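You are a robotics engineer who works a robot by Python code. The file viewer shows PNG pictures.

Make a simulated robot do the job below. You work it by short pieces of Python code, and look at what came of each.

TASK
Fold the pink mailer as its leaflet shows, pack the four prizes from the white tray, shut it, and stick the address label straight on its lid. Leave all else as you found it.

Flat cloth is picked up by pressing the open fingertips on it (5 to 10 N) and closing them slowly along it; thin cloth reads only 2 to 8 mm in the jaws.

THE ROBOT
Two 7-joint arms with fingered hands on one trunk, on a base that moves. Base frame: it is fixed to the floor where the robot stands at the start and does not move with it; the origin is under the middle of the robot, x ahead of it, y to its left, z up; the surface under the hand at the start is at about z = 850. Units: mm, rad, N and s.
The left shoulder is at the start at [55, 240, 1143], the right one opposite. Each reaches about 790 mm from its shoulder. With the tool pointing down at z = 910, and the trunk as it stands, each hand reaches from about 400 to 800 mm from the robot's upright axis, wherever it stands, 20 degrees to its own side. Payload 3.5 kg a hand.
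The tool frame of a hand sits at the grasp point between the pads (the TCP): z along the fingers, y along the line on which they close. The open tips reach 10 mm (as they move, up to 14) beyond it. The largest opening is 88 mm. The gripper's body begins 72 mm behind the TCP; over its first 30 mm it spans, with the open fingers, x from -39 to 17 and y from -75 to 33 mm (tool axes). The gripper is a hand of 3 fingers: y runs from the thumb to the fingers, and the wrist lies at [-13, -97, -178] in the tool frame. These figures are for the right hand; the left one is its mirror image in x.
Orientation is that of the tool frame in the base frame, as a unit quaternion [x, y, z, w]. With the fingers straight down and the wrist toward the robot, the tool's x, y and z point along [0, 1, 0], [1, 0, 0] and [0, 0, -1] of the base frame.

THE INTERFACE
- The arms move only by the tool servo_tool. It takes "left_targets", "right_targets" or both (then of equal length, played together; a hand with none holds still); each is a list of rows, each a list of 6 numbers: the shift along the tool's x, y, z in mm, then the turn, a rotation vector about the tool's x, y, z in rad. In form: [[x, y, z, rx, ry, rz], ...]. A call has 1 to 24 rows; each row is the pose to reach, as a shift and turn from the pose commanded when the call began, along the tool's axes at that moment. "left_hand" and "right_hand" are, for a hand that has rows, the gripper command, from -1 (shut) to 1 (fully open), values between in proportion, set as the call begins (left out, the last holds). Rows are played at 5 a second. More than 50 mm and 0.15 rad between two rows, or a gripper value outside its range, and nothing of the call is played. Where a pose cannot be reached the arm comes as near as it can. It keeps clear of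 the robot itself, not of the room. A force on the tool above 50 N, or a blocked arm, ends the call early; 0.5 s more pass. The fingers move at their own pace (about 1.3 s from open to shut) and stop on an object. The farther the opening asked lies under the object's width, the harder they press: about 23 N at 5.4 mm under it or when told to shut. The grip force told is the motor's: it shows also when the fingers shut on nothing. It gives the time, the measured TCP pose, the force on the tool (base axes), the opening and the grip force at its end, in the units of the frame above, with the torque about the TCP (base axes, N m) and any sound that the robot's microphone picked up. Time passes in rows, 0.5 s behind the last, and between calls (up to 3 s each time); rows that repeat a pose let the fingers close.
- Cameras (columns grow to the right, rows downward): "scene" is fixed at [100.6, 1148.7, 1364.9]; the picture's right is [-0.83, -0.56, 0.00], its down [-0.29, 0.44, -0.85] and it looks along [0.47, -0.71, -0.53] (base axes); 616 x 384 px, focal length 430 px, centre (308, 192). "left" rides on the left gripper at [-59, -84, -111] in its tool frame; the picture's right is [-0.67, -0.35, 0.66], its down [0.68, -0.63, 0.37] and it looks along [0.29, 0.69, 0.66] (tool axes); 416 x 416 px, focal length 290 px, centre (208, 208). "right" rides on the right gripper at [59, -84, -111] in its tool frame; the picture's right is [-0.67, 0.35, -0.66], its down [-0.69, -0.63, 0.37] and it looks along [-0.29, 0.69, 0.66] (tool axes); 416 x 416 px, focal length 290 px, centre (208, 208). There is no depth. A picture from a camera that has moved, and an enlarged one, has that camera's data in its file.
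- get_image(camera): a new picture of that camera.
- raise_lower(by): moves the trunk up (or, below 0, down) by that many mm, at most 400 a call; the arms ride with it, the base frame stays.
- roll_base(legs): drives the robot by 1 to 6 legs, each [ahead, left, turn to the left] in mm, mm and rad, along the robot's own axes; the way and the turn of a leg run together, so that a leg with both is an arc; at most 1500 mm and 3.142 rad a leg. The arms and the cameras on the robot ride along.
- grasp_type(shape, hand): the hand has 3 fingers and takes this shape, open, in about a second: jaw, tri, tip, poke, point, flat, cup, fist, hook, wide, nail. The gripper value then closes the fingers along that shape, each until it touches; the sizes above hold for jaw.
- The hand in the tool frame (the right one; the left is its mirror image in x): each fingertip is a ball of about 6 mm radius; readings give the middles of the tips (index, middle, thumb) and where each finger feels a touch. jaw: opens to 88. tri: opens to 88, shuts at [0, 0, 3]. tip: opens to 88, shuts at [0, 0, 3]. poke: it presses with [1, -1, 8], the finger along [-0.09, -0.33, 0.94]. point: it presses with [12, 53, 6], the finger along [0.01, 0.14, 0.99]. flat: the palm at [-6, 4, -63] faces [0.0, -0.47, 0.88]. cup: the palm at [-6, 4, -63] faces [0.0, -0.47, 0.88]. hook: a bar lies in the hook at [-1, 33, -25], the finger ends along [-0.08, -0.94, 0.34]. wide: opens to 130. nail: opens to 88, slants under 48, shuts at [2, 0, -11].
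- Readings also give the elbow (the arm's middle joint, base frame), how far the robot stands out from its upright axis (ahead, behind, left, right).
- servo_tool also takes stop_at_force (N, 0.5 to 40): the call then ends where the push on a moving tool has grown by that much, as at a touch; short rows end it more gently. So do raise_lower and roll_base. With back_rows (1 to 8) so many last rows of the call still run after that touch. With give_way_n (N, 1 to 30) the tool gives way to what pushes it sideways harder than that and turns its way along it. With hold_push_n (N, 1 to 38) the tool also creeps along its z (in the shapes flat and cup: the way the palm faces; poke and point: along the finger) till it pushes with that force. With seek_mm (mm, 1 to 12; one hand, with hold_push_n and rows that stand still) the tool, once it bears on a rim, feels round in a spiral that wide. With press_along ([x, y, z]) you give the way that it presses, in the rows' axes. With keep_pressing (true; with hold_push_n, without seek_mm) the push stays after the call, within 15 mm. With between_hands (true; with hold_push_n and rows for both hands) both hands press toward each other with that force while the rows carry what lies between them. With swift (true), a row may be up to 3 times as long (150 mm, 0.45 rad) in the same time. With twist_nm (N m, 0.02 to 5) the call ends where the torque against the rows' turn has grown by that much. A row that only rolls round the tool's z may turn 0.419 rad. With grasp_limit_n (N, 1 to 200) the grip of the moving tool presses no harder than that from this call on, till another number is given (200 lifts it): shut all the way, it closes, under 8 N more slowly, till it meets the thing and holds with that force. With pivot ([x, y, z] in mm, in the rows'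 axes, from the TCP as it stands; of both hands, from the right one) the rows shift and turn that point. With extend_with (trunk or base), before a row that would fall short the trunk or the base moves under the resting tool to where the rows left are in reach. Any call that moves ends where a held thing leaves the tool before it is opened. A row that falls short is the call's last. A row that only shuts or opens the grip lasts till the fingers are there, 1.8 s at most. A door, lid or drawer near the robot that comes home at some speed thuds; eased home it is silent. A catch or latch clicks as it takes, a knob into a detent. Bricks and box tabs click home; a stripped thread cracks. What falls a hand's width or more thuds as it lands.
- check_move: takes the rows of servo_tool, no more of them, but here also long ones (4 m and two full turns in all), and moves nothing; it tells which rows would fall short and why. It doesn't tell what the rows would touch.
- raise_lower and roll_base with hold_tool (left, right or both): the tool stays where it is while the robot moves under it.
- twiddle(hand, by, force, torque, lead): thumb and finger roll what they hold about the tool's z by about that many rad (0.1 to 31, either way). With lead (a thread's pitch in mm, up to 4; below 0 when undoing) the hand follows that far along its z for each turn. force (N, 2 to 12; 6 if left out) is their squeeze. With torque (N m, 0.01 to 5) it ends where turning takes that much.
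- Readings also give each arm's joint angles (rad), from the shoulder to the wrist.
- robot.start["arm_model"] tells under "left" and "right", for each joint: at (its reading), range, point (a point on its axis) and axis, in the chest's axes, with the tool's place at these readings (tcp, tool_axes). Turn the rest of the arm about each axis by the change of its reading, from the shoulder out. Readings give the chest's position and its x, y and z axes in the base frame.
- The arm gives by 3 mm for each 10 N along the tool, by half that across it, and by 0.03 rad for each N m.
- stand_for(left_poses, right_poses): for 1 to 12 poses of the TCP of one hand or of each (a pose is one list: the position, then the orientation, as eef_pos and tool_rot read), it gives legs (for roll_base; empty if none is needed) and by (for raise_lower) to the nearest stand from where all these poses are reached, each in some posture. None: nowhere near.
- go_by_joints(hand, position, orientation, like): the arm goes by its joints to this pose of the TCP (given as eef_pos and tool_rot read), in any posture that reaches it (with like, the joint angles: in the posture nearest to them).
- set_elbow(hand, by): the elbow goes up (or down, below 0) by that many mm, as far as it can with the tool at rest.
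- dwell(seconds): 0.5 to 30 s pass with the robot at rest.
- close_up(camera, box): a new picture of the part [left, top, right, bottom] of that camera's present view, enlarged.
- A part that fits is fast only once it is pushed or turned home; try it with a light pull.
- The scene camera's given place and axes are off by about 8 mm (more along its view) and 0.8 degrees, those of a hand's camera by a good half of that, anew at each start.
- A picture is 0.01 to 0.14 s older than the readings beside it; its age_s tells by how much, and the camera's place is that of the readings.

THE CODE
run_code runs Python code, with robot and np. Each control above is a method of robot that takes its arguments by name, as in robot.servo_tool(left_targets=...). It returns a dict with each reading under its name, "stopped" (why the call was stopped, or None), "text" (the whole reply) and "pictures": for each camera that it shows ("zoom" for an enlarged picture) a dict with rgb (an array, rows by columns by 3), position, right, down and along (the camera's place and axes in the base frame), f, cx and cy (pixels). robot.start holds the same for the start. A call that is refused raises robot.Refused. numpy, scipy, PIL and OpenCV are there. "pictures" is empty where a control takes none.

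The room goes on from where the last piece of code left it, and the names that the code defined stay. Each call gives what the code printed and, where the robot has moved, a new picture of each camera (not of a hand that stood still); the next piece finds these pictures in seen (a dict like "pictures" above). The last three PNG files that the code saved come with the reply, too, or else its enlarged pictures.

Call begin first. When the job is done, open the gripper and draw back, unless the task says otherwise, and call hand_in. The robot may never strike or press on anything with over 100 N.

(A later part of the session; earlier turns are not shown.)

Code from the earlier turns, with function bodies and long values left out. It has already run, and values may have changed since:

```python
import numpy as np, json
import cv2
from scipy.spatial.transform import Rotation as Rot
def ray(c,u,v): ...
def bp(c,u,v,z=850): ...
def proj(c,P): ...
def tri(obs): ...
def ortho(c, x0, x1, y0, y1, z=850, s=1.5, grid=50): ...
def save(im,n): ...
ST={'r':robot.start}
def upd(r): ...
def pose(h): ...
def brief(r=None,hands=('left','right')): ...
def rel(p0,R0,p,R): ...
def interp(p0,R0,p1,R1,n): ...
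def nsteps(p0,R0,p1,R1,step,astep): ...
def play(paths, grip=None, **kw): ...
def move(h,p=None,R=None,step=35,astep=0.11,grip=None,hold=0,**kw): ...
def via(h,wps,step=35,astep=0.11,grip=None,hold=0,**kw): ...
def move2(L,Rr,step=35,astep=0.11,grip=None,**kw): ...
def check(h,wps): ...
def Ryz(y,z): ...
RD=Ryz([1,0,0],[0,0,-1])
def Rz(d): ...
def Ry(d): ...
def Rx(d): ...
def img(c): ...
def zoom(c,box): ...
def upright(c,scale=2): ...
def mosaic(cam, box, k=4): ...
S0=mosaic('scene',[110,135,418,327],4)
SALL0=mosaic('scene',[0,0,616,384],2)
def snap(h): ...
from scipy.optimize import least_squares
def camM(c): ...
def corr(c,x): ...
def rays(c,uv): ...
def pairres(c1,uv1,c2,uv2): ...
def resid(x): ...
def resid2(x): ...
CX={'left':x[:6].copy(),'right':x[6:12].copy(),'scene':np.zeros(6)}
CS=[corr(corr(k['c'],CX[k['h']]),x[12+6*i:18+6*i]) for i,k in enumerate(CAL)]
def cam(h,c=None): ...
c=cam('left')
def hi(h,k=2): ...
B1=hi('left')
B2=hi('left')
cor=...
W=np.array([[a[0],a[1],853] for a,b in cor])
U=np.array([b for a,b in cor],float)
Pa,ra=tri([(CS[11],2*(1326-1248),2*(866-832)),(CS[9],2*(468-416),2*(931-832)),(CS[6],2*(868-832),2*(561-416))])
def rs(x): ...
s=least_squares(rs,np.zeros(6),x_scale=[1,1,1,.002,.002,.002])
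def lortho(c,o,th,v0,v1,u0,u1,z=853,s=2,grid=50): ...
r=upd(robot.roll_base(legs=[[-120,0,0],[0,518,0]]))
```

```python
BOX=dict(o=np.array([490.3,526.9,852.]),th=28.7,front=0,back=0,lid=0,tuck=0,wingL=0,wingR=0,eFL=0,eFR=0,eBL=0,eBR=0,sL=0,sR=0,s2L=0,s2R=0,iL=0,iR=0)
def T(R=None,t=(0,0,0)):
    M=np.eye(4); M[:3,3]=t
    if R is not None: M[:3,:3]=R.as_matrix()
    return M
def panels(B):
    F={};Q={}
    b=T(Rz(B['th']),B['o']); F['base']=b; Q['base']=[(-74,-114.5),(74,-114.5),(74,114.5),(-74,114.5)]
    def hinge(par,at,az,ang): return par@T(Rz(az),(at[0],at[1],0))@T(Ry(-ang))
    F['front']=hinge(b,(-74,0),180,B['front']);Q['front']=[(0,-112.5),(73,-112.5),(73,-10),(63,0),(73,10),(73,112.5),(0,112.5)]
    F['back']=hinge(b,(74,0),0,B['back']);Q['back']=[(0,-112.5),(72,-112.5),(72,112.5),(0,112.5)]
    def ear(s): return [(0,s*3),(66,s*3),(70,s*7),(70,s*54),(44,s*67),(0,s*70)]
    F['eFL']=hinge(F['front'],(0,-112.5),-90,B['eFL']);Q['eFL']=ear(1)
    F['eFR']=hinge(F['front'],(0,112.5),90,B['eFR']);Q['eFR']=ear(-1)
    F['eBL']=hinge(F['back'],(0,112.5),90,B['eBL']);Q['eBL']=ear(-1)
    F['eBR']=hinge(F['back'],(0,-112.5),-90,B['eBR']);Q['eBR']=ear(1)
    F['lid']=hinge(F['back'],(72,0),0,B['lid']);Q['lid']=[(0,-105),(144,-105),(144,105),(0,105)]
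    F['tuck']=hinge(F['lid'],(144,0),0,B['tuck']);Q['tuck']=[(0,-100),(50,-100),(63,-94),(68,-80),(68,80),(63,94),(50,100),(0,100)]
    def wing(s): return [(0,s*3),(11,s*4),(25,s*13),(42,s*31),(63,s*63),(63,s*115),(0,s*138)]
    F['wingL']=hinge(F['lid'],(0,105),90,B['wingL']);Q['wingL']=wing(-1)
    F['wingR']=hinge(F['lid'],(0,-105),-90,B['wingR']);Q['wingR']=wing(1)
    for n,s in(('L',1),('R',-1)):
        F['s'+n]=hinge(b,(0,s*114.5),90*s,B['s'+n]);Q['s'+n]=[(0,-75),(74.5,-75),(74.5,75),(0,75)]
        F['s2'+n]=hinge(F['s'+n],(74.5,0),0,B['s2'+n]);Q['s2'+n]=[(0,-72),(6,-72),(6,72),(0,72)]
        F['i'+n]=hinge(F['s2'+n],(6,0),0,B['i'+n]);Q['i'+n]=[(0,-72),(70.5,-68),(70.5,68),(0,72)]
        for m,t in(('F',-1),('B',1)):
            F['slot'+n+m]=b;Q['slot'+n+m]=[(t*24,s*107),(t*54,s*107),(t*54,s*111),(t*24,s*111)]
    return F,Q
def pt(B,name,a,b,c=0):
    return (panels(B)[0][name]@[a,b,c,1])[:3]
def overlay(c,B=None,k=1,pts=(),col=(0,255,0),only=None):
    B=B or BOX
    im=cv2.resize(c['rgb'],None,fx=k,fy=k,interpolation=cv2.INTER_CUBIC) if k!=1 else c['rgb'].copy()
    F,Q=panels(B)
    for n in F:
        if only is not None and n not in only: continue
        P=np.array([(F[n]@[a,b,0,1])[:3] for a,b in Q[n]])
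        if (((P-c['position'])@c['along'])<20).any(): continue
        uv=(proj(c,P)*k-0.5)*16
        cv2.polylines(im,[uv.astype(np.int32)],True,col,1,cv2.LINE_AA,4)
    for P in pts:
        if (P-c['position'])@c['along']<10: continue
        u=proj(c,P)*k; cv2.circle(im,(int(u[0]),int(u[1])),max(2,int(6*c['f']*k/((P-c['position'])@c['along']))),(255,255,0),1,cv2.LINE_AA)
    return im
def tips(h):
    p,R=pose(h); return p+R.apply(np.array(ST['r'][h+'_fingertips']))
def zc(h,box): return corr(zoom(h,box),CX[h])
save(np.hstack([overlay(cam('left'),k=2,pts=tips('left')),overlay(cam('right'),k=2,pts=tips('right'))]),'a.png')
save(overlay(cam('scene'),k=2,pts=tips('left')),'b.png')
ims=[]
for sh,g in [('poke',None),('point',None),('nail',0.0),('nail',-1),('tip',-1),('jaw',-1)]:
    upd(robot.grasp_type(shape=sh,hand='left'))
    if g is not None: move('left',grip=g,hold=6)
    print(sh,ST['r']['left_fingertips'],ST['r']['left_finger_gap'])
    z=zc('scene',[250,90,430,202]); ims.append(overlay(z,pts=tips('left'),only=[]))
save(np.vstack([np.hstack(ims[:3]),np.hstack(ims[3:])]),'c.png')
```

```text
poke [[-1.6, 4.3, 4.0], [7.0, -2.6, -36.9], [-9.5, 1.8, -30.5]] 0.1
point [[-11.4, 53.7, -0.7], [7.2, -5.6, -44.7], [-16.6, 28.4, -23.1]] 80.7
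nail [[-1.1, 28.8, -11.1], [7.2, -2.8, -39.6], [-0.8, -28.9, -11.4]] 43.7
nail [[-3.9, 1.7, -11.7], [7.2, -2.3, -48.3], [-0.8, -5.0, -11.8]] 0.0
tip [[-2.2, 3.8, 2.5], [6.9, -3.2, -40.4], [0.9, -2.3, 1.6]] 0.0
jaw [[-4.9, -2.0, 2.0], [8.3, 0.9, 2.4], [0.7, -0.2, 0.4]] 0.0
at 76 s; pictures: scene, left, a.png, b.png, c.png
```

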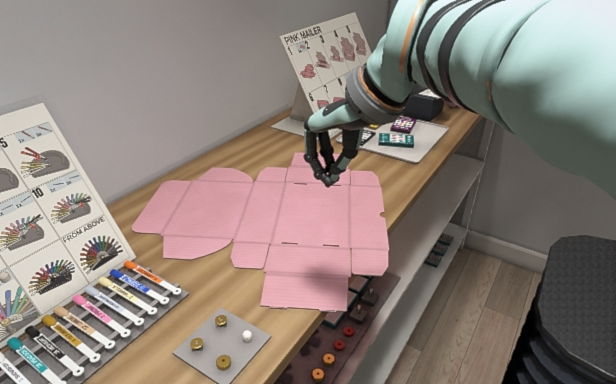

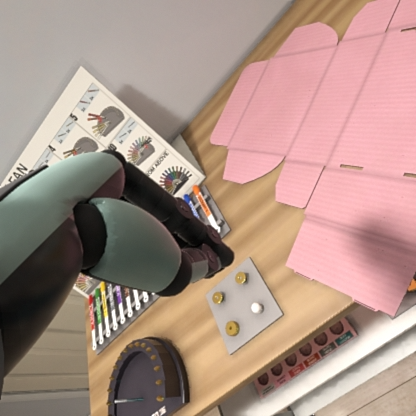

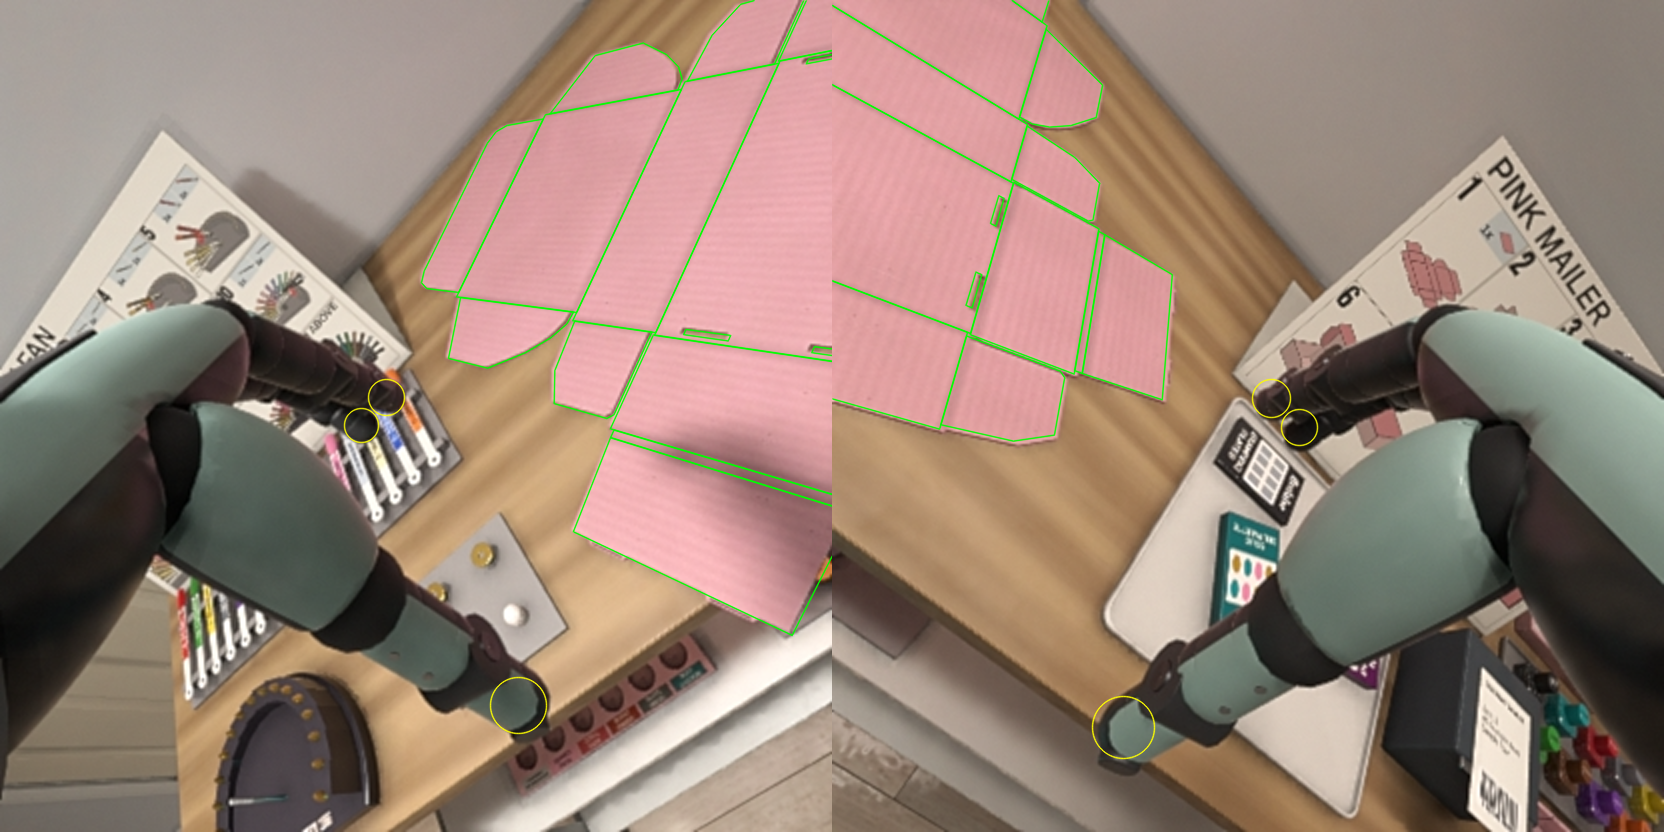

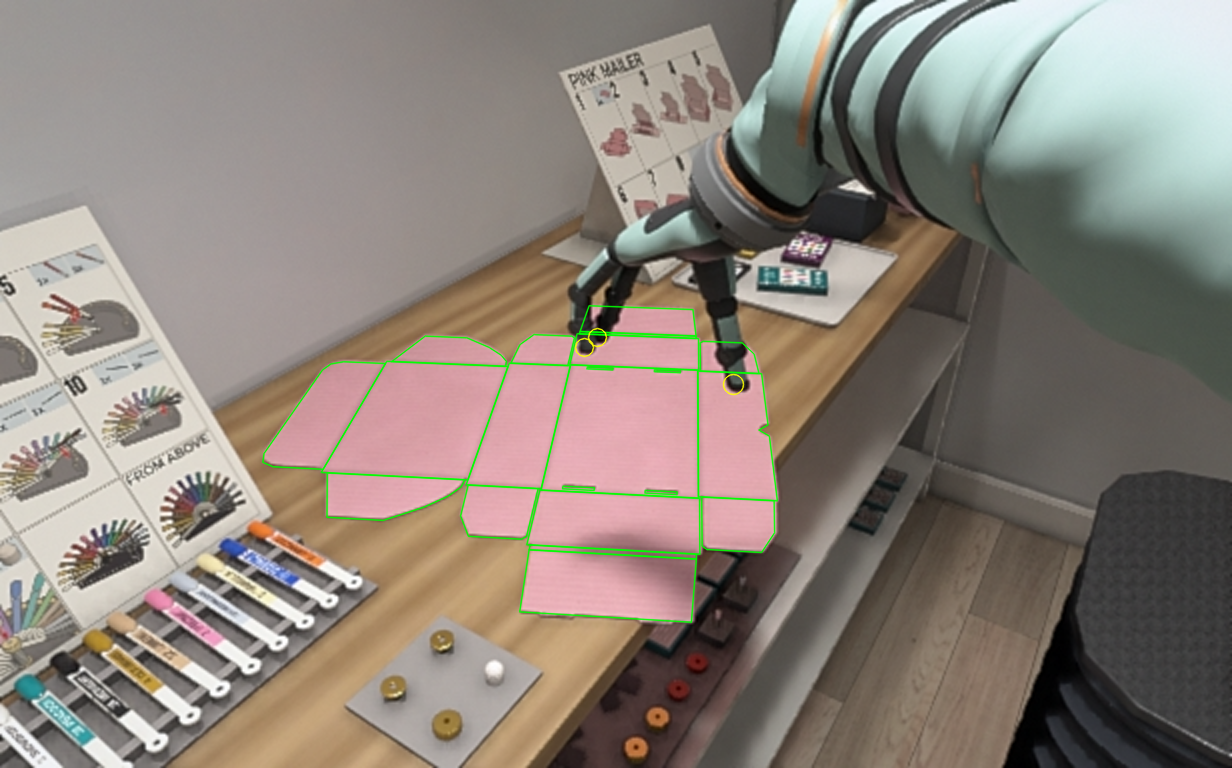

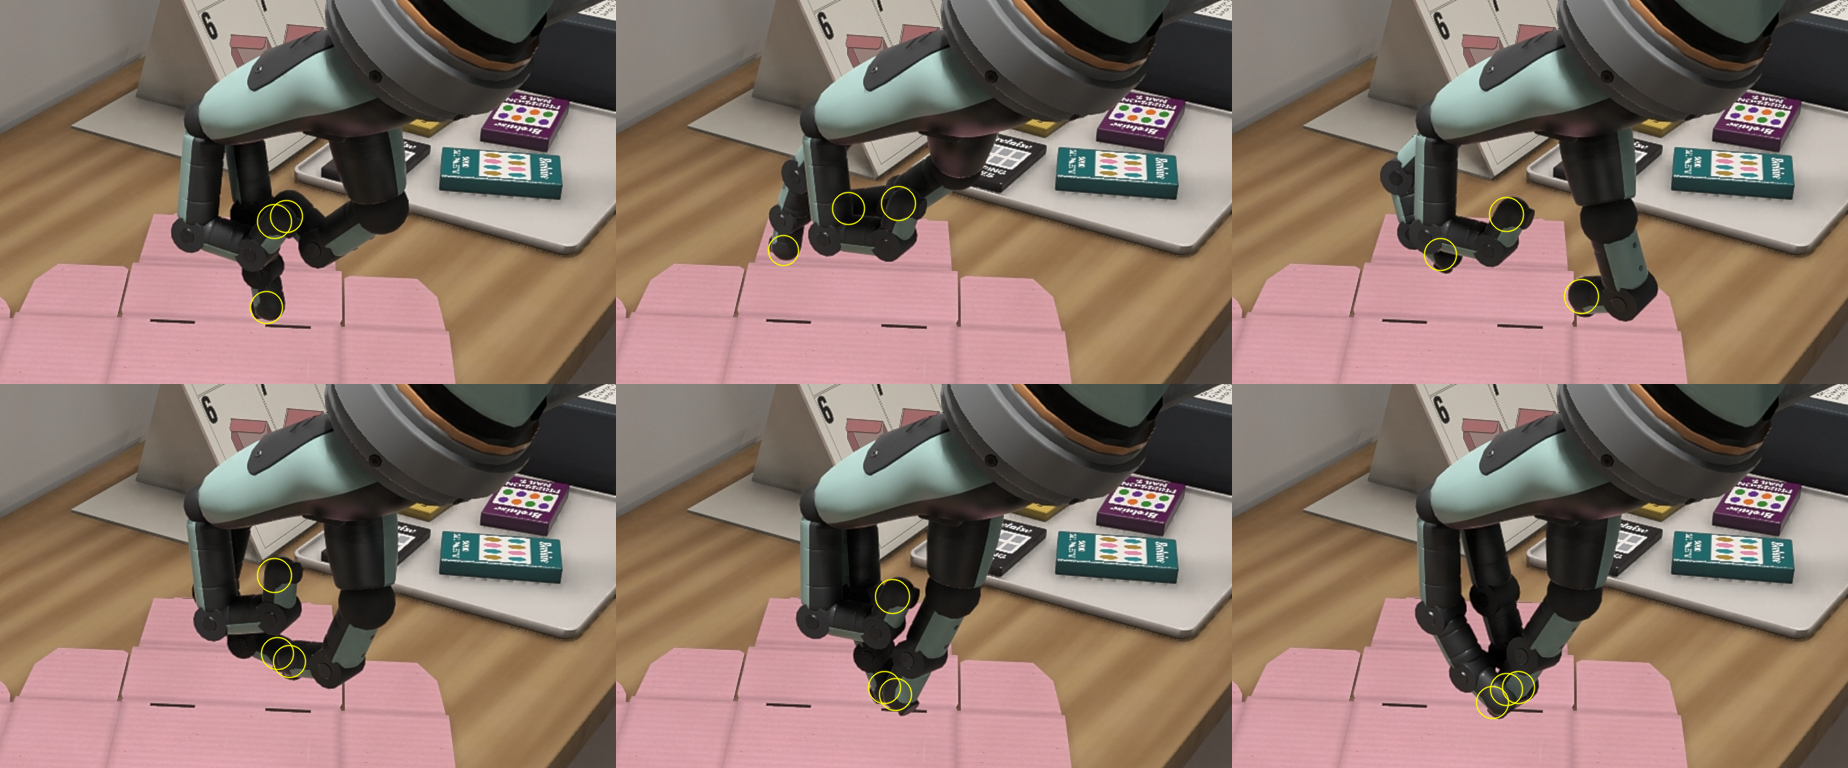

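```python
upd(robot.grasp_type(shape='jaw',hand='left'))
R=Rz(28.7)*RD
print(check('right',[([490,527,900],R),([490,527,860],R),([415,520,860],RD)]))
via('right',[([450,480,1000],R),([490,527,885],R)],hold=1)
r=move('right',[490,527,852],step=4,stop_at_force=3); brief(hands=['right']); print(tips('right'))
```

```text
every row is in reach
right fingertips at the last pose, as now bent (base frame): [[465.0, 525.0, 859.0], [466.0, 511.0, 858.0], [366.0, 520.0, 859.0]]
t=82.4 stopped=stopped in row 8 (right hand): the force on the tool changed by as much as was asked; the commanded pose now lies on the row's line, as far along as the tool got
 right: p=[490.2, 527.5, 863.2] y=[0.88, 0.48, 0.0] z=[0.0, 0.0, -1.0] F=[-0.6, 0.4, 0.2] gap=87.5 gf=0.0
 right joints allow a turn about the tool's z of: [1.396, -0.175]
 stopped in row 8 (right hand): the force on the tool changed by as much as was asked; the commanded pose now lies on the row's line, as far along as the tool got
[[531.  555.6 861.8]
 [538.3 544.2 861. ]
 [446.1 503.5 862.7]]
at 82 s; pictures: scene, right, left
```

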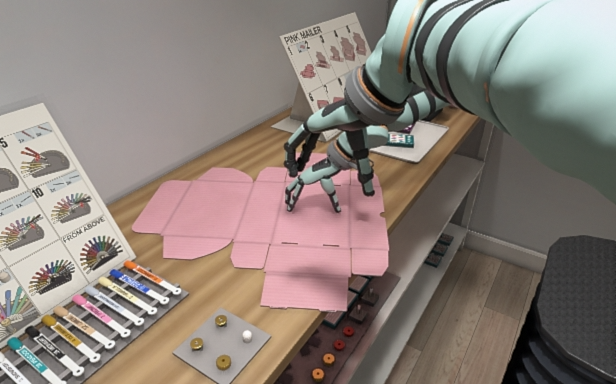

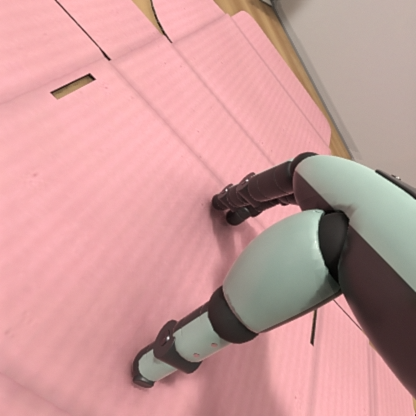

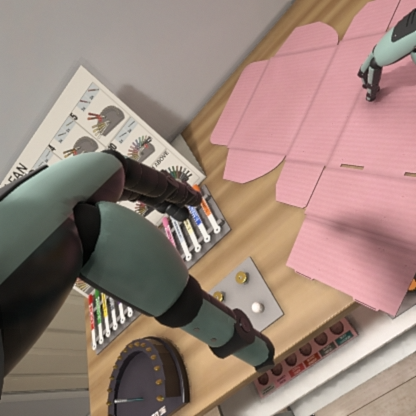

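```python
r=move('right',hold=4,hold_push_n=6); brief(hands=['right'])
p,R=pose('right')
r=move('right',[465,524,p[2]],Rz(18)*RD,step=6,astep=0.04,hold_push_n=6); brief(hands=['right'])
p,R=pose('right'); BOX['o'][:2]=p[:2]; BOX['th']=18
save(overlay(cam('scene'),k=2,pts=tips('right')),'a.png')
```

```text
t=83.5 stopped=None
 right: p=[490.4, 527.7, 861.6] y=[0.88, 0.48, 0.01] z=[0.01, 0.0, -1.0] F=[-0.8, -0.9, 5.9] gap=87.1 gf=0.1
 left_mean force: [0.16, 0.11, 0.24]
 right_mean force: [-1.11, -0.14, 4.68]
 right_touch: [None, [-7.9, 51.0, 9.0], None]
 right joints allow a turn about the tool's z of: [1.396, -0.175]
t=85.0 stopped=None
 right: p=[467.4, 524.8, 862.4] y=[0.95, 0.31, 0.0] z=[0.0, 0.0, -1.0] F=[3.5, 1.6, 5.7] gap=87.6 gf=0.1
 right_touch: [None, [-8.1, 53.7, 9.1], None]
 right joints allow a turn about the tool's z of: [1.396, -0.524]
at 85 s; pictures: scene, right, a.png
```

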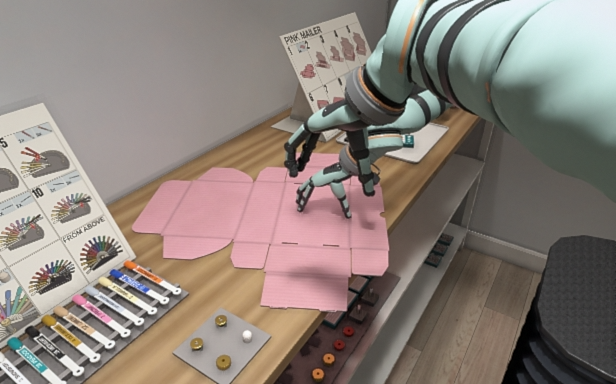

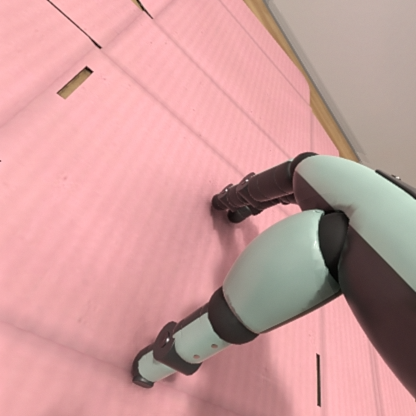

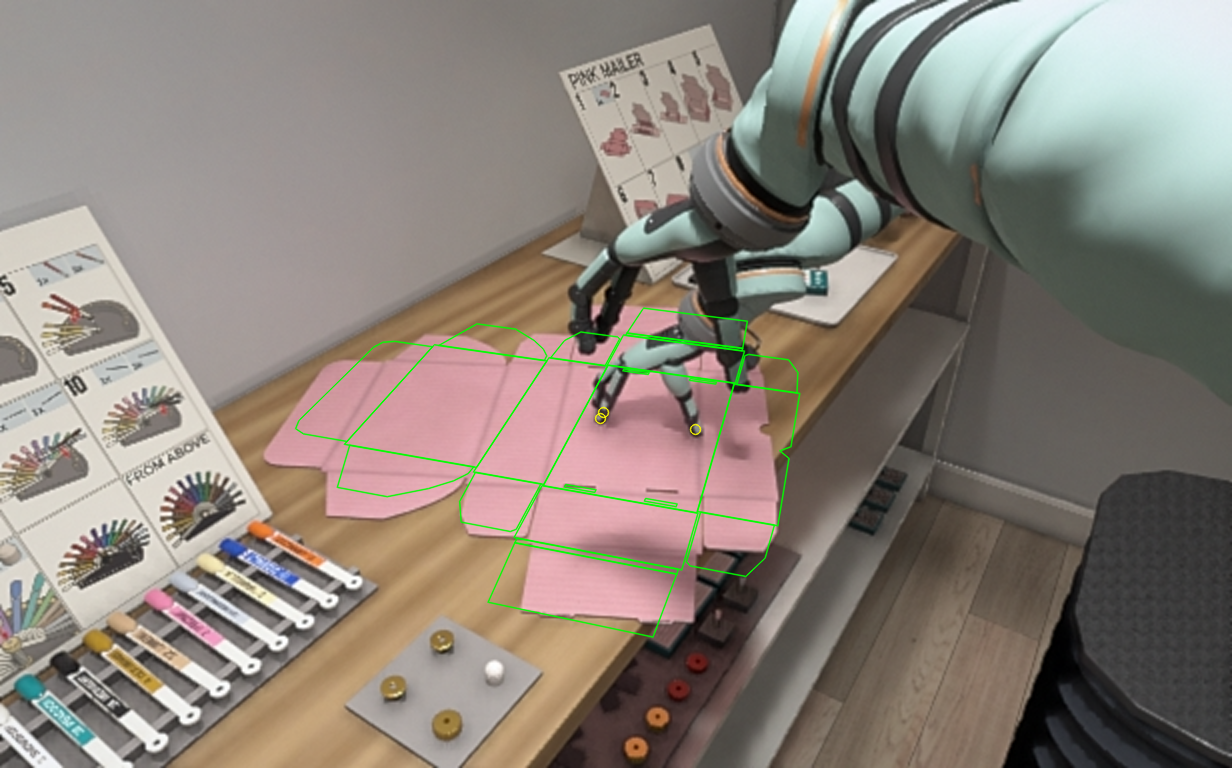

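```python
BOX['o'][:2]=[490.3,526.9]; BOX['th']=28.7
def fresh(t=0.5): return upd(robot.dwell(seconds=t))
def brief(r=None,hands=('left','right')):
    r=r or ST['r']
    s=f"t={r['clock']} stopped={r['stopped']}"
    for h in hands:
        R=Rot.from_quat(r[h+'_tool_rot']).as_matrix()
        s+=f"\n {h}: p={r[h+'_eef_pos']} y={np.round(R[:,1],2).tolist()} z={np.round(R[:,2],2).tolist()} F={r.get(h+'_mean force',r[h+'_contact_force'])} gap={r[h+'_finger_gap']} gf={r[h+'_grip_force']} touch={r.get(h+'_touch')}"
    known=set(robot.start.keys())
    for k in r:
        if k not in known and 'mean force' not in k and '_touch' not in k and 'joints allow' not in k and not k.startswith('stopped'): s+=f"\n {k}: {r[k]}"
    print(s)
def tipl(h,i=0): return np.array(ST['r'][h+'_fingertips'][i],float)
def tcp(h,P,R,i=0,off=None): return np.asarray(P,float)-R.apply(tipl(h,i) if off is None else off)
def shape(h,s,g=None):
    upd(robot.grasp_type(shape=s,hand=h))
    if g is not None: move(h,grip=g,hold=5)
    return fresh()
p,R=pose('right'); move('right',p+[0,0,60])
shape('right','poke'); shape('left','poke')
PIV=np.array([439,668.5,852.])
E0=pt(BOX,'base',84,-230)
move2((tcp('left',PIV+[0,0,30],RD),RD),(tcp('right',E0+[0,0,30],RD),RD)); fresh(); brief()
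print(tips('left')[0],tips('right')[0],E0)
save(np.hstack([overlay(cam('left'),k=2,pts=tips('left')),overlay(cam('right'),k=2,pts=tips('right'))]),'a.png')
```

```text
t=92.7 stopped=None
 left: p=[383.4, 711.6, 980.6] y=[1.0, 0.0, 0.0] z=[0.0, -0.0, -1.0] F=[-0.31, -0.13, 0.04] gap=0.0 gf=0.2 touch=None
 right: p=[597.1, 422.0, 895.3] y=[0.99, 0.12, -0.0] z=[-0.0, -0.0, -1.0] F=[0.08, -0.13, -0.01] gap=0.1 gf=0.1 touch=None
[383.4 709.2 977. ] [596.6 424.3 891.7] [674.4 365.5 852. ]
at 93 s; pictures: scene, right, left, a.png
```

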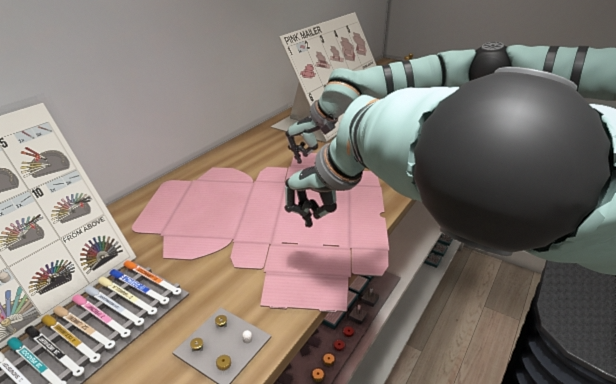

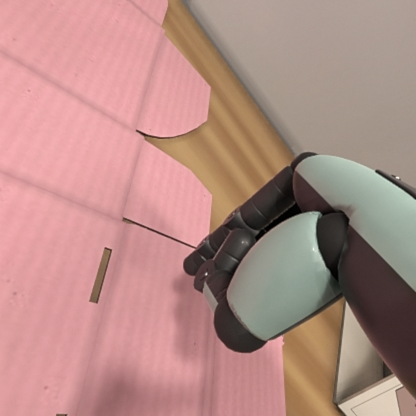

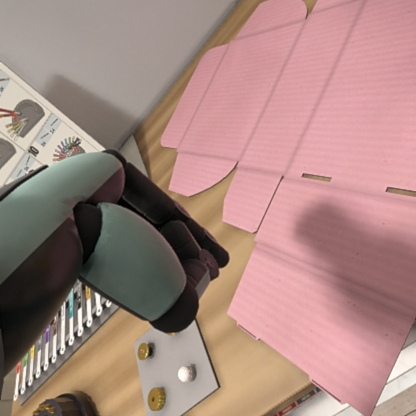

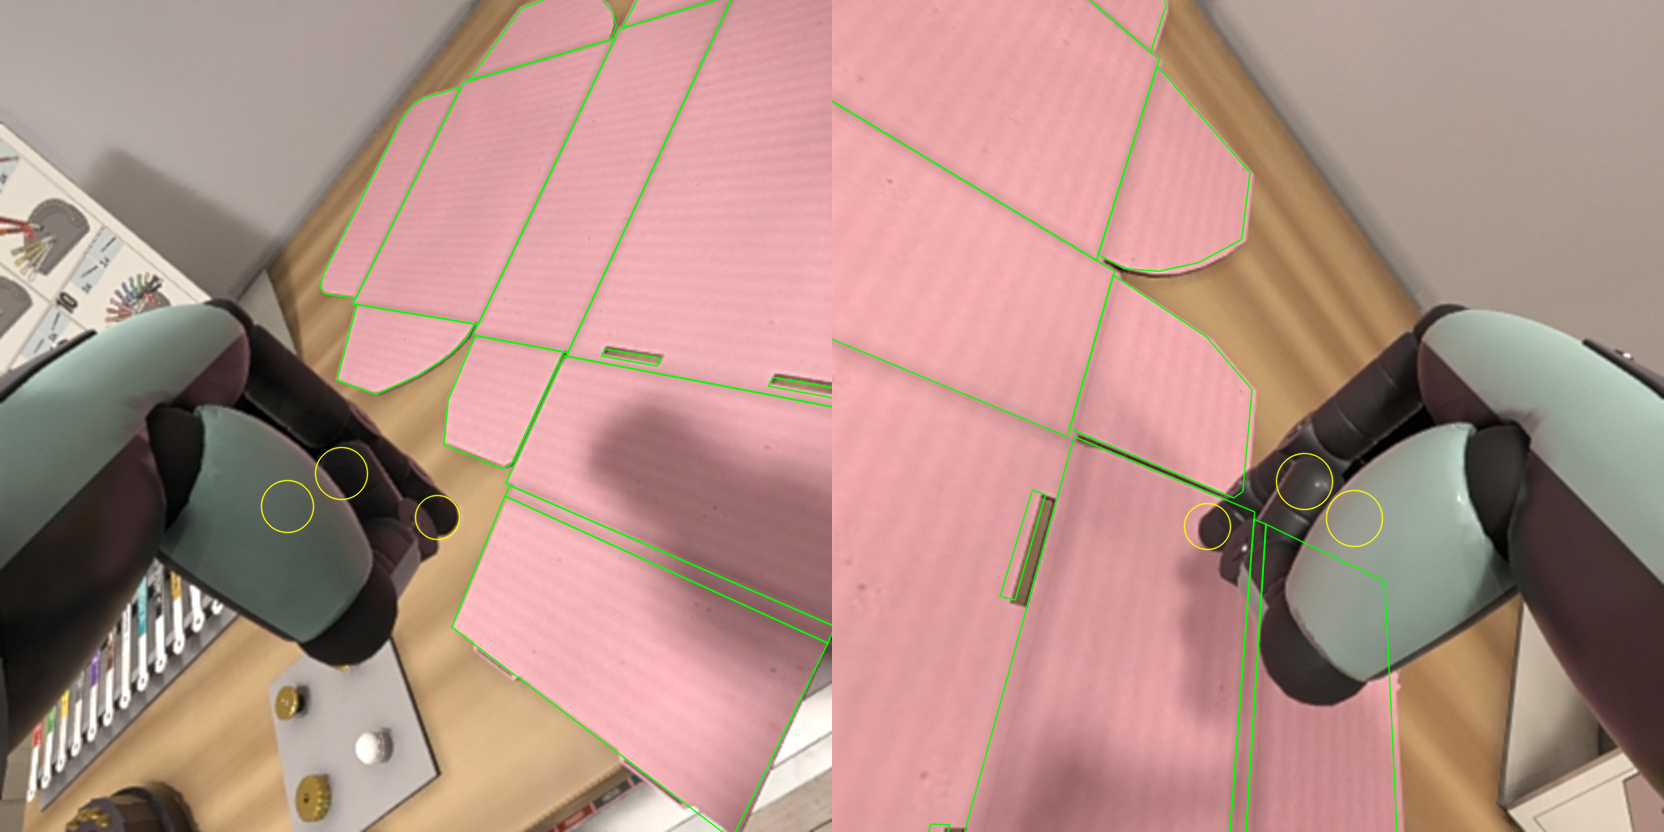

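```python
_play=play
def play(paths,grip=None,**kw):
    r=_play(paths,grip,**kw)
    if r['stopped']: print('  STOP:',r['stopped'][:260])
    known=set(robot.start.keys())
    for k in r:
        if k not in known and 'mean force' not in k and '_touch' not in k and 'joints allow' not in k and not k.startswith('stopped'): print('  INFO',k,r[k])
    return r
print(check('right',[(tcp('right',E0+[0,0,30],RD),RD)]))
print(check('left',[(tcp('left',PIV+[0,0,30],RD),RD)]))
r=ST['r']
for k in r:
    if 'joint' in k or 'chest' in k or 'trunk' in k or 'elbow' in k: print(k,r[k])
AM=robot.start['arm_model']
def rodr(a,t):
    K=np.array([[0,-a[2],a[1]],[a[2],0,-a[0]],[-a[1],a[0],0]]); return np.eye(3)+np.sin(t)*K+(1-np.cos(t))*K@K
AMn={h:dict(at=np.array(AM[h]['at']),P=np.array(AM[h]['point']),A=np.array([np.array(a)/np.linalg.norm(a) for a in AM[h]['axis']]),tcp=np.array(AM[h]['tcp']),R=np.array(AM[h]['tool_axes']).T,rng=np.array(AM[h]['range'])) for h in AM}
def chest():
    r=ST['r']; return np.array(r['chest position']),np.array(r['chest axes']).T
def fk(h,q,ch=None):
    m=AMn[h]; c,C=ch or chest(); R=C.copy();t=c.copy();pts=[];axs=[]
    for i in range(7):
        P=R@m['P'][i]+t; a=R@m['A'][i]; pts.append(P);axs.append(a)
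        Ri=rodr(a,q[i]-m['at'][i]); t=Ri@(t-P)+P; R=Ri@R
    return R@m['tcp']+t,R@m['R'],np.array(pts),np.array(axs)
for h in('left','right'):
    p,R,pts,_=fk(h,np.array(r[h+'_joint angles'])); print(h,p,pose(h)[0],np.linalg.norm(pts[3]-pts[1]),np.linalg.norm(pts[5]-pts[3]),np.linalg.norm(pts[5]-pts[1]), pose(h)[1].inv().apply(pts[5]-p))
```

```text
right hand would fall short: row 1 (row 1: joint 7 at its end (1 is at the shoulder); short by 63.0 mm and 0.07 rad; the last pose is in reach with the trunk moved by -100.0 mm; with extend_with the robot looks for a place from which the rows are in reach)
right fingertips at the last pose, as now bent (base frame): [[672.0, 365.0, 887.0], [669.0, 355.0, 929.0], [670.0, 368.0, 925.0]]
left hand would fall short: row 1 (row 1: joint 1, 2 at its end (1 is at the shoulder); short by 118.0 mm and 0.0 rad; another posture of the arm reaches the last pose; with extend_with the robot looks for a place from which the rows are in reach)
left fingertips at the last pose, as now bent (base frame): [[441.0, 666.0, 884.0], [438.0, 676.0, 926.0], [439.0, 663.0, 921.0]]
left_joint angles [-1.157, 2.553, 1.26, 1.944, 1.442, -1.068, 1.665]
left_elbow [116.3, 934.7, 1268.4]
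right_joint angles [1.587, 0.469, -1.461, 0.754, -2.129, 0.969, -2.716]
right_elbow [249.9, 259.1, 1129.9]
trunk travel left (down, up) [-225.0, 230.0]
chest position [-111.4, 509.0, 1147.3]
chest axes [[0.9895, 0.0148, -0.1439], [-0.015, 0.9999, -0.0006], [0.1438, 0.0028, 0.9896]]
left [381.1 710.6 982.3] [383.4 711.6 980.6] 302.5503092564437 287.3681926572156 378.8329017962631 [  12.3  -97.4 -177.6]
right [594.  420.6 900.1] [597.1 422.  895.3] 302.504514586774 287.3833482264149 567.1377461718549 [ -12.6  -97.3 -177.7]
at 93 s; pictures: scene
```

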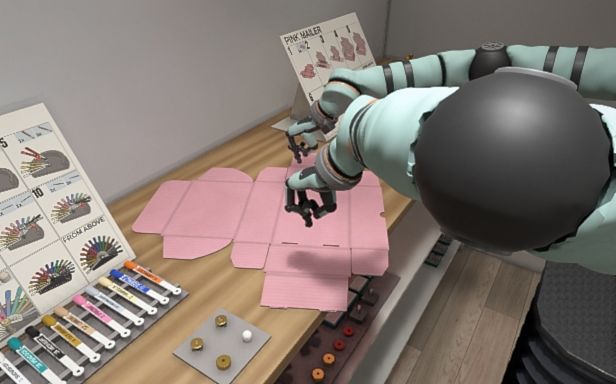

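```python
def ik(h,p,R,q0,ch=None,iters=60,center=0.0):
    m=AMn[h]; q=np.array(q0,float); Rm=R.as_matrix(); lo,hi_=m['rng'].T
    for it in range(iters):
        pp,RR,pts,ax=fk(h,q,ch)
        e=np.concatenate([(p-pp)/300,Rot.from_matrix(Rm@RR.T).as_rotvec()])
        J=np.vstack([np.cross(ax,pp-pts).T/300,ax.T])
        Jp=J.T@np.linalg.inv(J@J.T+1e-3*np.eye(6))
        dq=Jp@e
        if center and it<iters-12:
            g=-((q-(lo+hi_)/2)/((hi_-lo)/2))**5
            dq+=center*(np.eye(7)-Jp@J)@g
        elif np.linalg.norm(e)<1e-3: break
        n=np.abs(dq).max()
        if n>0.4: dq*=0.4/n
        q=np.clip(q+dq,lo,hi_)
    return q,np.linalg.norm(e)<6e-3
def margin(h,q):
    lo,hi_=AMn[h]['rng'].T; return np.minimum(q-lo,hi_-q)
rng=np.random.default_rng(0)
def sols(h,p,R,n=40,ch=None,show=True):
    out=[]; lo,hi_=AMn[h]['rng'].T
    for i in range(n):
        q,ok=ik(h,np.asarray(p,float),R,lo+(hi_-lo)*rng.random(7),ch,center=0.3)
        if ok and all(np.abs(q-o).max()>0.5 for o in out): out.append(q)
    out.sort(key=lambda q:-margin(h,q).min())
    if show:
        for q in out: print('  ',np.round(q,2).tolist(),'margin %.2f'%margin(h,q).min(),'elbow',fk(h,q,ch)[2][3])
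    return out
c,C=chest(); ch=(c+[40,0,-30],C)
for nm,R in [('RD',RD),('in45',Rz(45)*RD),('in90',Rz(90)*RD),('fwd',Ry(-70)*RD),('in135',Rz(135)*RD)]:
    print('right',nm); sols('right',[430,450,870],R,ch=ch)
print('left'); sols('left',[430,620,870],RD,ch=ch);
```

```text
right RD
   [1.45, 0.78, -1.37, 1.9, 1.26, -1.65, 2.06] margin 0.61 elbow [ 269.7  160.6 1093.8]
   [0.7, 0.03, -0.33, 1.87, 0.71, -2.25, 1.31] margin 0.43 elbow [156.3 297.3 869.4]
   [1.94, 0.73, -1.96, 1.9, -2.52, 1.18, -1.56] margin 0.34 elbow [ 275.5  210.2 1214.2]
   [0.96, 0.5, -0.75, 1.89, 2.81, 2.12, -2.8] margin 0.05 elbow [223.4 191.  948.4]
right in45
   [0.87, 0.55, -0.56, 1.83, 1.32, -1.66, 0.68] margin 0.69 elbow [204.8 164.6 938.3]
   [1.47, 0.94, -1.43, 1.85, 1.35, -0.91, 0.88] margin 0.67 elbow [ 251.2  119.7 1114.9]
   [1.88, 0.9, -1.97, 1.84, -2.16, 0.51, -2.34] margin 0.60 elbow [ 261.   159.6 1206.7]
   [0.71, -0.24, 0.14, 1.81, 2.46, 2.26, 1.76] margin 0.16 elbow [140.7 364.  875.6]
   [0.9, 0.59, -0.61, 1.83, -2.77, 1.61, 2.88] margin 0.09 elbow [208.9 156.7 948.4]
right in90
   [1.58, 0.88, -1.57, 1.52, -1.22, 0.89, 2.02] margin 0.98 elbow [ 264.8  145.  1135. ]
   [1.23, 0.78, -1.02, 1.51, -1.78, 1.29, 2.05] margin 0.95 elbow [ 250.3  139.7 1046. ]
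   [1.0, 0.55, -0.56, 1.5, 1.91, -1.73, -0.21] margin 0.95 elbow [230.8 176.3 967.4]
   [1.27, 0.81, -1.09, 1.52, 2.11, -1.23, -0.4] margin 0.75 elbow [ 252.6  137.7 1057.8]
   [0.9, -0.1, 0.23, 1.49, 2.52, 2.72, 0.84] margin 0.14 elbow [192.7 335.7 907.3]
   [2.14, 0.6, -2.51, 1.5, -2.49, -0.68, -1.72] margin 0.05 elbow [ 268.6  253.8 1253.8]
right fwd
   [0.55, 0.47, -1.06, 1.81, 1.41, 1.46, -1.9] margin 0.70 elbow [117.2 173.8 861.9]
   [0.24, 0.18, -0.68, 1.8, -1.37, -0.91, 1.85] margin 0.58 elbow [ 25.1 236.8 816.1]
   [0.13, 0.0, -0.52, 1.79, 1.16, 0.65, -1.64] margin 0.41 elbow [-10.9 282.8 810.9]
   [1.45, 0.46, -2.09, 1.81, 0.7, -2.78, -2.81] margin 0.08 elbow [ 279.5  239.6 1042.5]
   [-0.04, -0.39, -0.23, 1.78, 0.09, 0.27, -0.67] margin 0.01 elbow [-53.4 387.9 836. ]
right in135
   [1.54, 0.61, -1.41, 1.06, -1.42, 1.71, 0.92] margin 1.01 elbow [ 286.7  214.7 1101.4]
   [1.31, 0.51, -0.9, 1.06, 2.5, -2.05, -0.89] margin 0.36 elbow [ 275.5  221.  1038.4]
   [1.98, 0.45, -2.4, 1.05, -2.64, -1.45, -1.76] margin 0.17 elbow [ 286.6  285.6 1198.8]
   [1.93, -0.32, 2.26, 1.05, 0.8, 2.37, -0.43] margin 0.08 elbow [ 237.5  451.  1124.6]
left
   [0.69, 0.18, -0.31, 1.93, 0.86, -2.23, 1.31] margin 0.58 elbow [152.6 770.4 871.8]
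   [1.3, 0.88, -1.22, 1.96, 1.22, -1.64, 1.9] margin 0.55 elbow [ 235.6  902.  1071.1]
   [1.88, 0.87, -1.93, 1.96, -2.57, 1.15, -1.65] margin 0.29 elbow [ 253.5  859.1 1206.1]
   [0.62, -0.22, -0.02, 1.92, 2.1, 2.15, 2.48] margin 0.19 elbow [116.9 665.1 861.4]
at 93 s; pictures: none, as the robot has not moved
```

```python
def gbj(h,p,R,like=None):
    kw={} if like is None else dict(like=[float(x) for x in like])
    r=upd(robot.go_by_joints(hand=h,position=[float(x) for x in p],orientation=[float(x) for x in R.as_quat()],**kw))
    if r['stopped']: print('  STOP:',r['stopped'])
    return r
def joints():
    for h in('left','right'): print(h,ST['r'][h+'_joint angles'],'elbow',ST['r'][h+'_elbow'])
move('right',[420,330,1030],RD)
move('left',[370,740,1030],RD)
gbj('right',[400,300,1020],RD,[1.45,0.78,-1.37,1.9,1.26,-1.65,2.06]); joints()
gbj('left',[400,720,1020],RD,[1.45,0.78,-1.37,1.9,1.26,-1.65,2.06]); joints()
r=upd(robot.roll_base(legs=[[45,5,-0.014]])); fresh(); brief(); print(r['robot x, y, heading'])
print(check('right',[(tcp('right',E0+[0,0,5],RD),RD)]))
print(check('left',[(tcp('left',PIV+[0,0,5],RD),RD)]))
```

```text
left [-0.922, 2.428, 1.145, 2.004, 1.63, -1.07, 1.525] elbow [78.4, 954.5, 1293.5]
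right [1.377, 1.278, -1.005, 2.056, 1.585, -1.625, 1.634] elbow [147.5, 45.3, 1174.4]
left [1.363, 1.225, -0.988, 2.026, 1.573, -1.635, 1.611] elbow [139.3, 968.8, 1170.6]
right [1.347, 1.265, -0.984, 2.053, 1.573, -1.634, 1.632] elbow [148.7, 44.7, 1172.2]
t=106.2 stopped=None
 left: p=[448.0, 716.7, 1019.4] y=[1.0, -0.02, -0.0] z=[-0.0, -0.0, -1.0] F=[0.47, -0.48, 0.4] gap=0.0 gf=0.0 touch=None
 right: p=[442.7, 295.6, 1018.5] y=[1.0, -0.02, -0.0] z=[-0.0, 0.0, -1.0] F=[-0.22, -0.12, 0.12] gap=0.1 gf=0.0 touch=None
[-80.4, 512.6, -0.0]
right hand would fall short: row 1 (row 1: the arm is stretched; short by 13.0 mm and 0.0 rad; the last pose is in reach with the trunk moved by -100.0 mm; with extend_with the robot looks for a place from which the rows are in reach)
right fingertips at the last pose, as now bent (base frame): [[673.0, 367.0, 859.0], [670.0, 357.0, 901.0], [670.0, 370.0, 897.0]]
every row is in reach
left fingertips at the last pose, as now bent (base frame): [[439.0, 669.0, 858.0], [436.0, 679.0, 900.0], [437.0, 666.0, 895.0]]
at 106 s; pictures: scene, right, left
```

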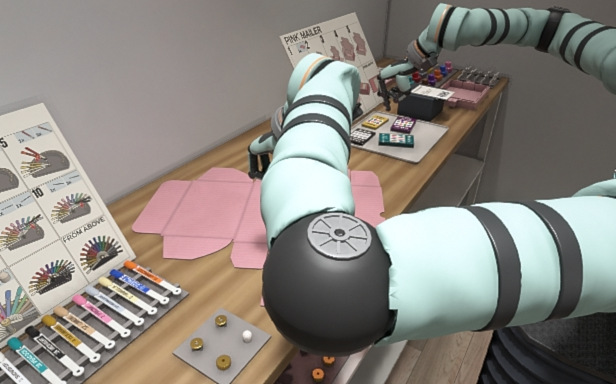

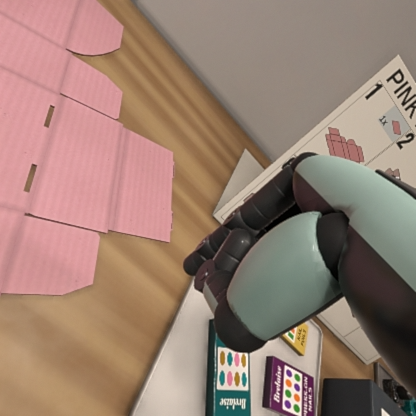

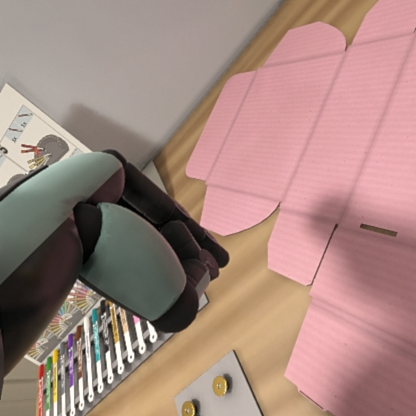

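```python
RP=Ry(-14)*RD
def touch(h,d=(0,0,-1),dist=25,f=2.5,step=3):
    fresh(); p,R=pose(h); d=np.asarray(d,float)
    n=int(np.ceil(dist/step)); r=_play({h:interp(p,R,p+d*dist,R,n)},None,stop_at_force=f)
    print('  touch' if r['stopped'] else '  NO TOUCH',h,tips(h)[0],r[h+'_contact_force'],r.get(h+'_touch'))
    return r
def press(h,f,rows=5,keep=True,**kw):
    r=upd(robot.servo_tool(**{h+'_targets':[[0]*6]*rows},hold_push_n=f,keep_pressing=keep,**kw))
    if r['stopped']: print('  STOP',r['stopped'])
    return r
move2((tcp('left',PIV+[0,0,25],RP),RP),(tcp('right',E0+[0,0,25],RP),RP))
touch('left'); touch('right'); press('left',8); brief()
save(np.hstack([overlay(cam('left'),k=2,pts=tips('left')),overlay(cam('right'),k=2,pts=tips('right'))]),'a.png')
```

```text
touch left [439.1 670.2 857.8] [0.8, -1.0, -0.8] None
  NO TOUCH right [672.9 364.9 855.1] [-0.4, 0.2, -0.1] None
t=116.2 stopped=None
 left: p=[437.5, 670.5, 860.5] y=[0.97, -0.0, 0.25] z=[0.25, -0.01, -0.97] F=[-0.18, 0.55, 7.35] gap=0.0 gf=0.1 touch=[[-2.7, 4.7, 8.7], None, None]
 right: p=[671.5, 363.1, 858.7] y=[0.97, 0.0, 0.24] z=[0.24, 0.0, -0.97] F=[-0.13, -0.24, -0.06] gap=0.1 gf=0.1 touch=None
 left_still pressing with: 8
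at 116 s; pictures: scene, right, left, a.png
```

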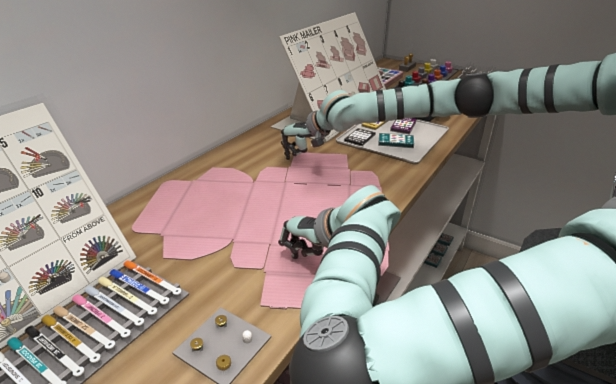

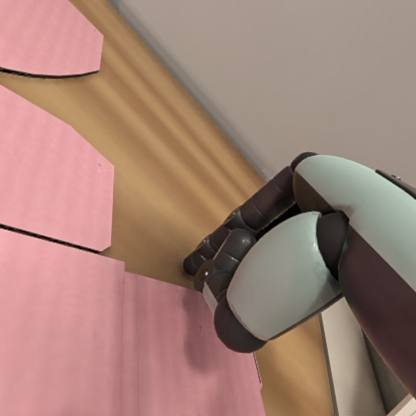

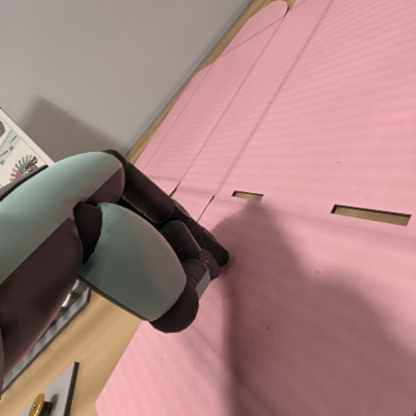

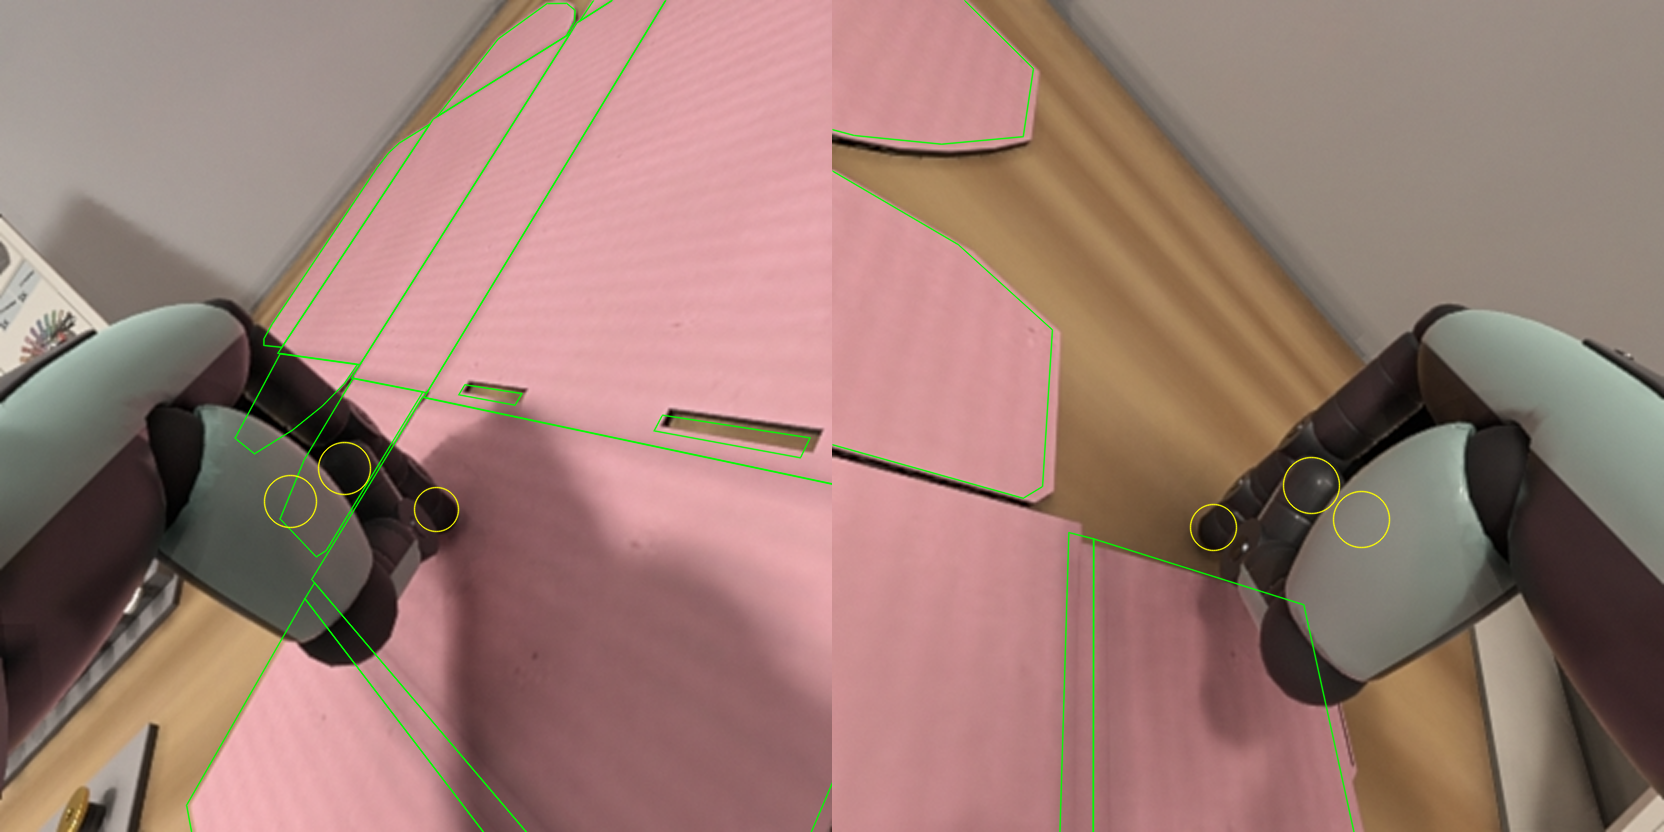

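```python
touch('right',dist=6,step=2,f=2)
def swing(h,piv,ang,n,f=1.5):
    fresh(); p,R=pose(h); t=tips(h)[0]
    pp=[]
    for a in np.linspace(0,ang,n+1)[1:]:
        q=piv+Rz(a).apply(t-piv); q[2]=t[2]; pp.append((p+(q-t),R))
    return play({h:pp},hold_push_n=f,press_along=[float(x) for x in R.inv().apply([0,0,-1])])
PIV=tips('left')[0].copy()
swing('right',PIV,-12,12); fresh(); brief()
def rotbox(piv,a):
    BOX['o'][:2]=(piv+Rz(a).apply(BOX['o']-piv))[:2]; BOX['th']+=a
rotbox(PIV,-10.7)
save(overlay(cam('scene'),k=2,pts=tips('right')),'a.png')
```

```text
touch right [671.3 363.3 854.7] [-0.4, -0.4, 0.8] None
  INFO left_still pressing with 8
t=121.7 stopped=None
 left: p=[438.1, 672.3, 860.2] y=[0.97, -0.0, 0.25] z=[0.25, -0.0, -0.97] F=[-1.12, 0.68, 8.2] gap=0.0 gf=0.0 touch=[[-4.3, 2.8, 7.8], None, None]
 right: p=[602.4, 320.5, 858.3] y=[0.97, 0.0, 0.24] z=[0.24, 0.0, -0.97] F=[0.76, -0.02, 1.02] gap=0.1 gf=0.1 touch=[[0.5, -5.0, 3.9], None, None]
 left_still pressing with: 8
at 122 s; pictures: scene, right, a.png
```

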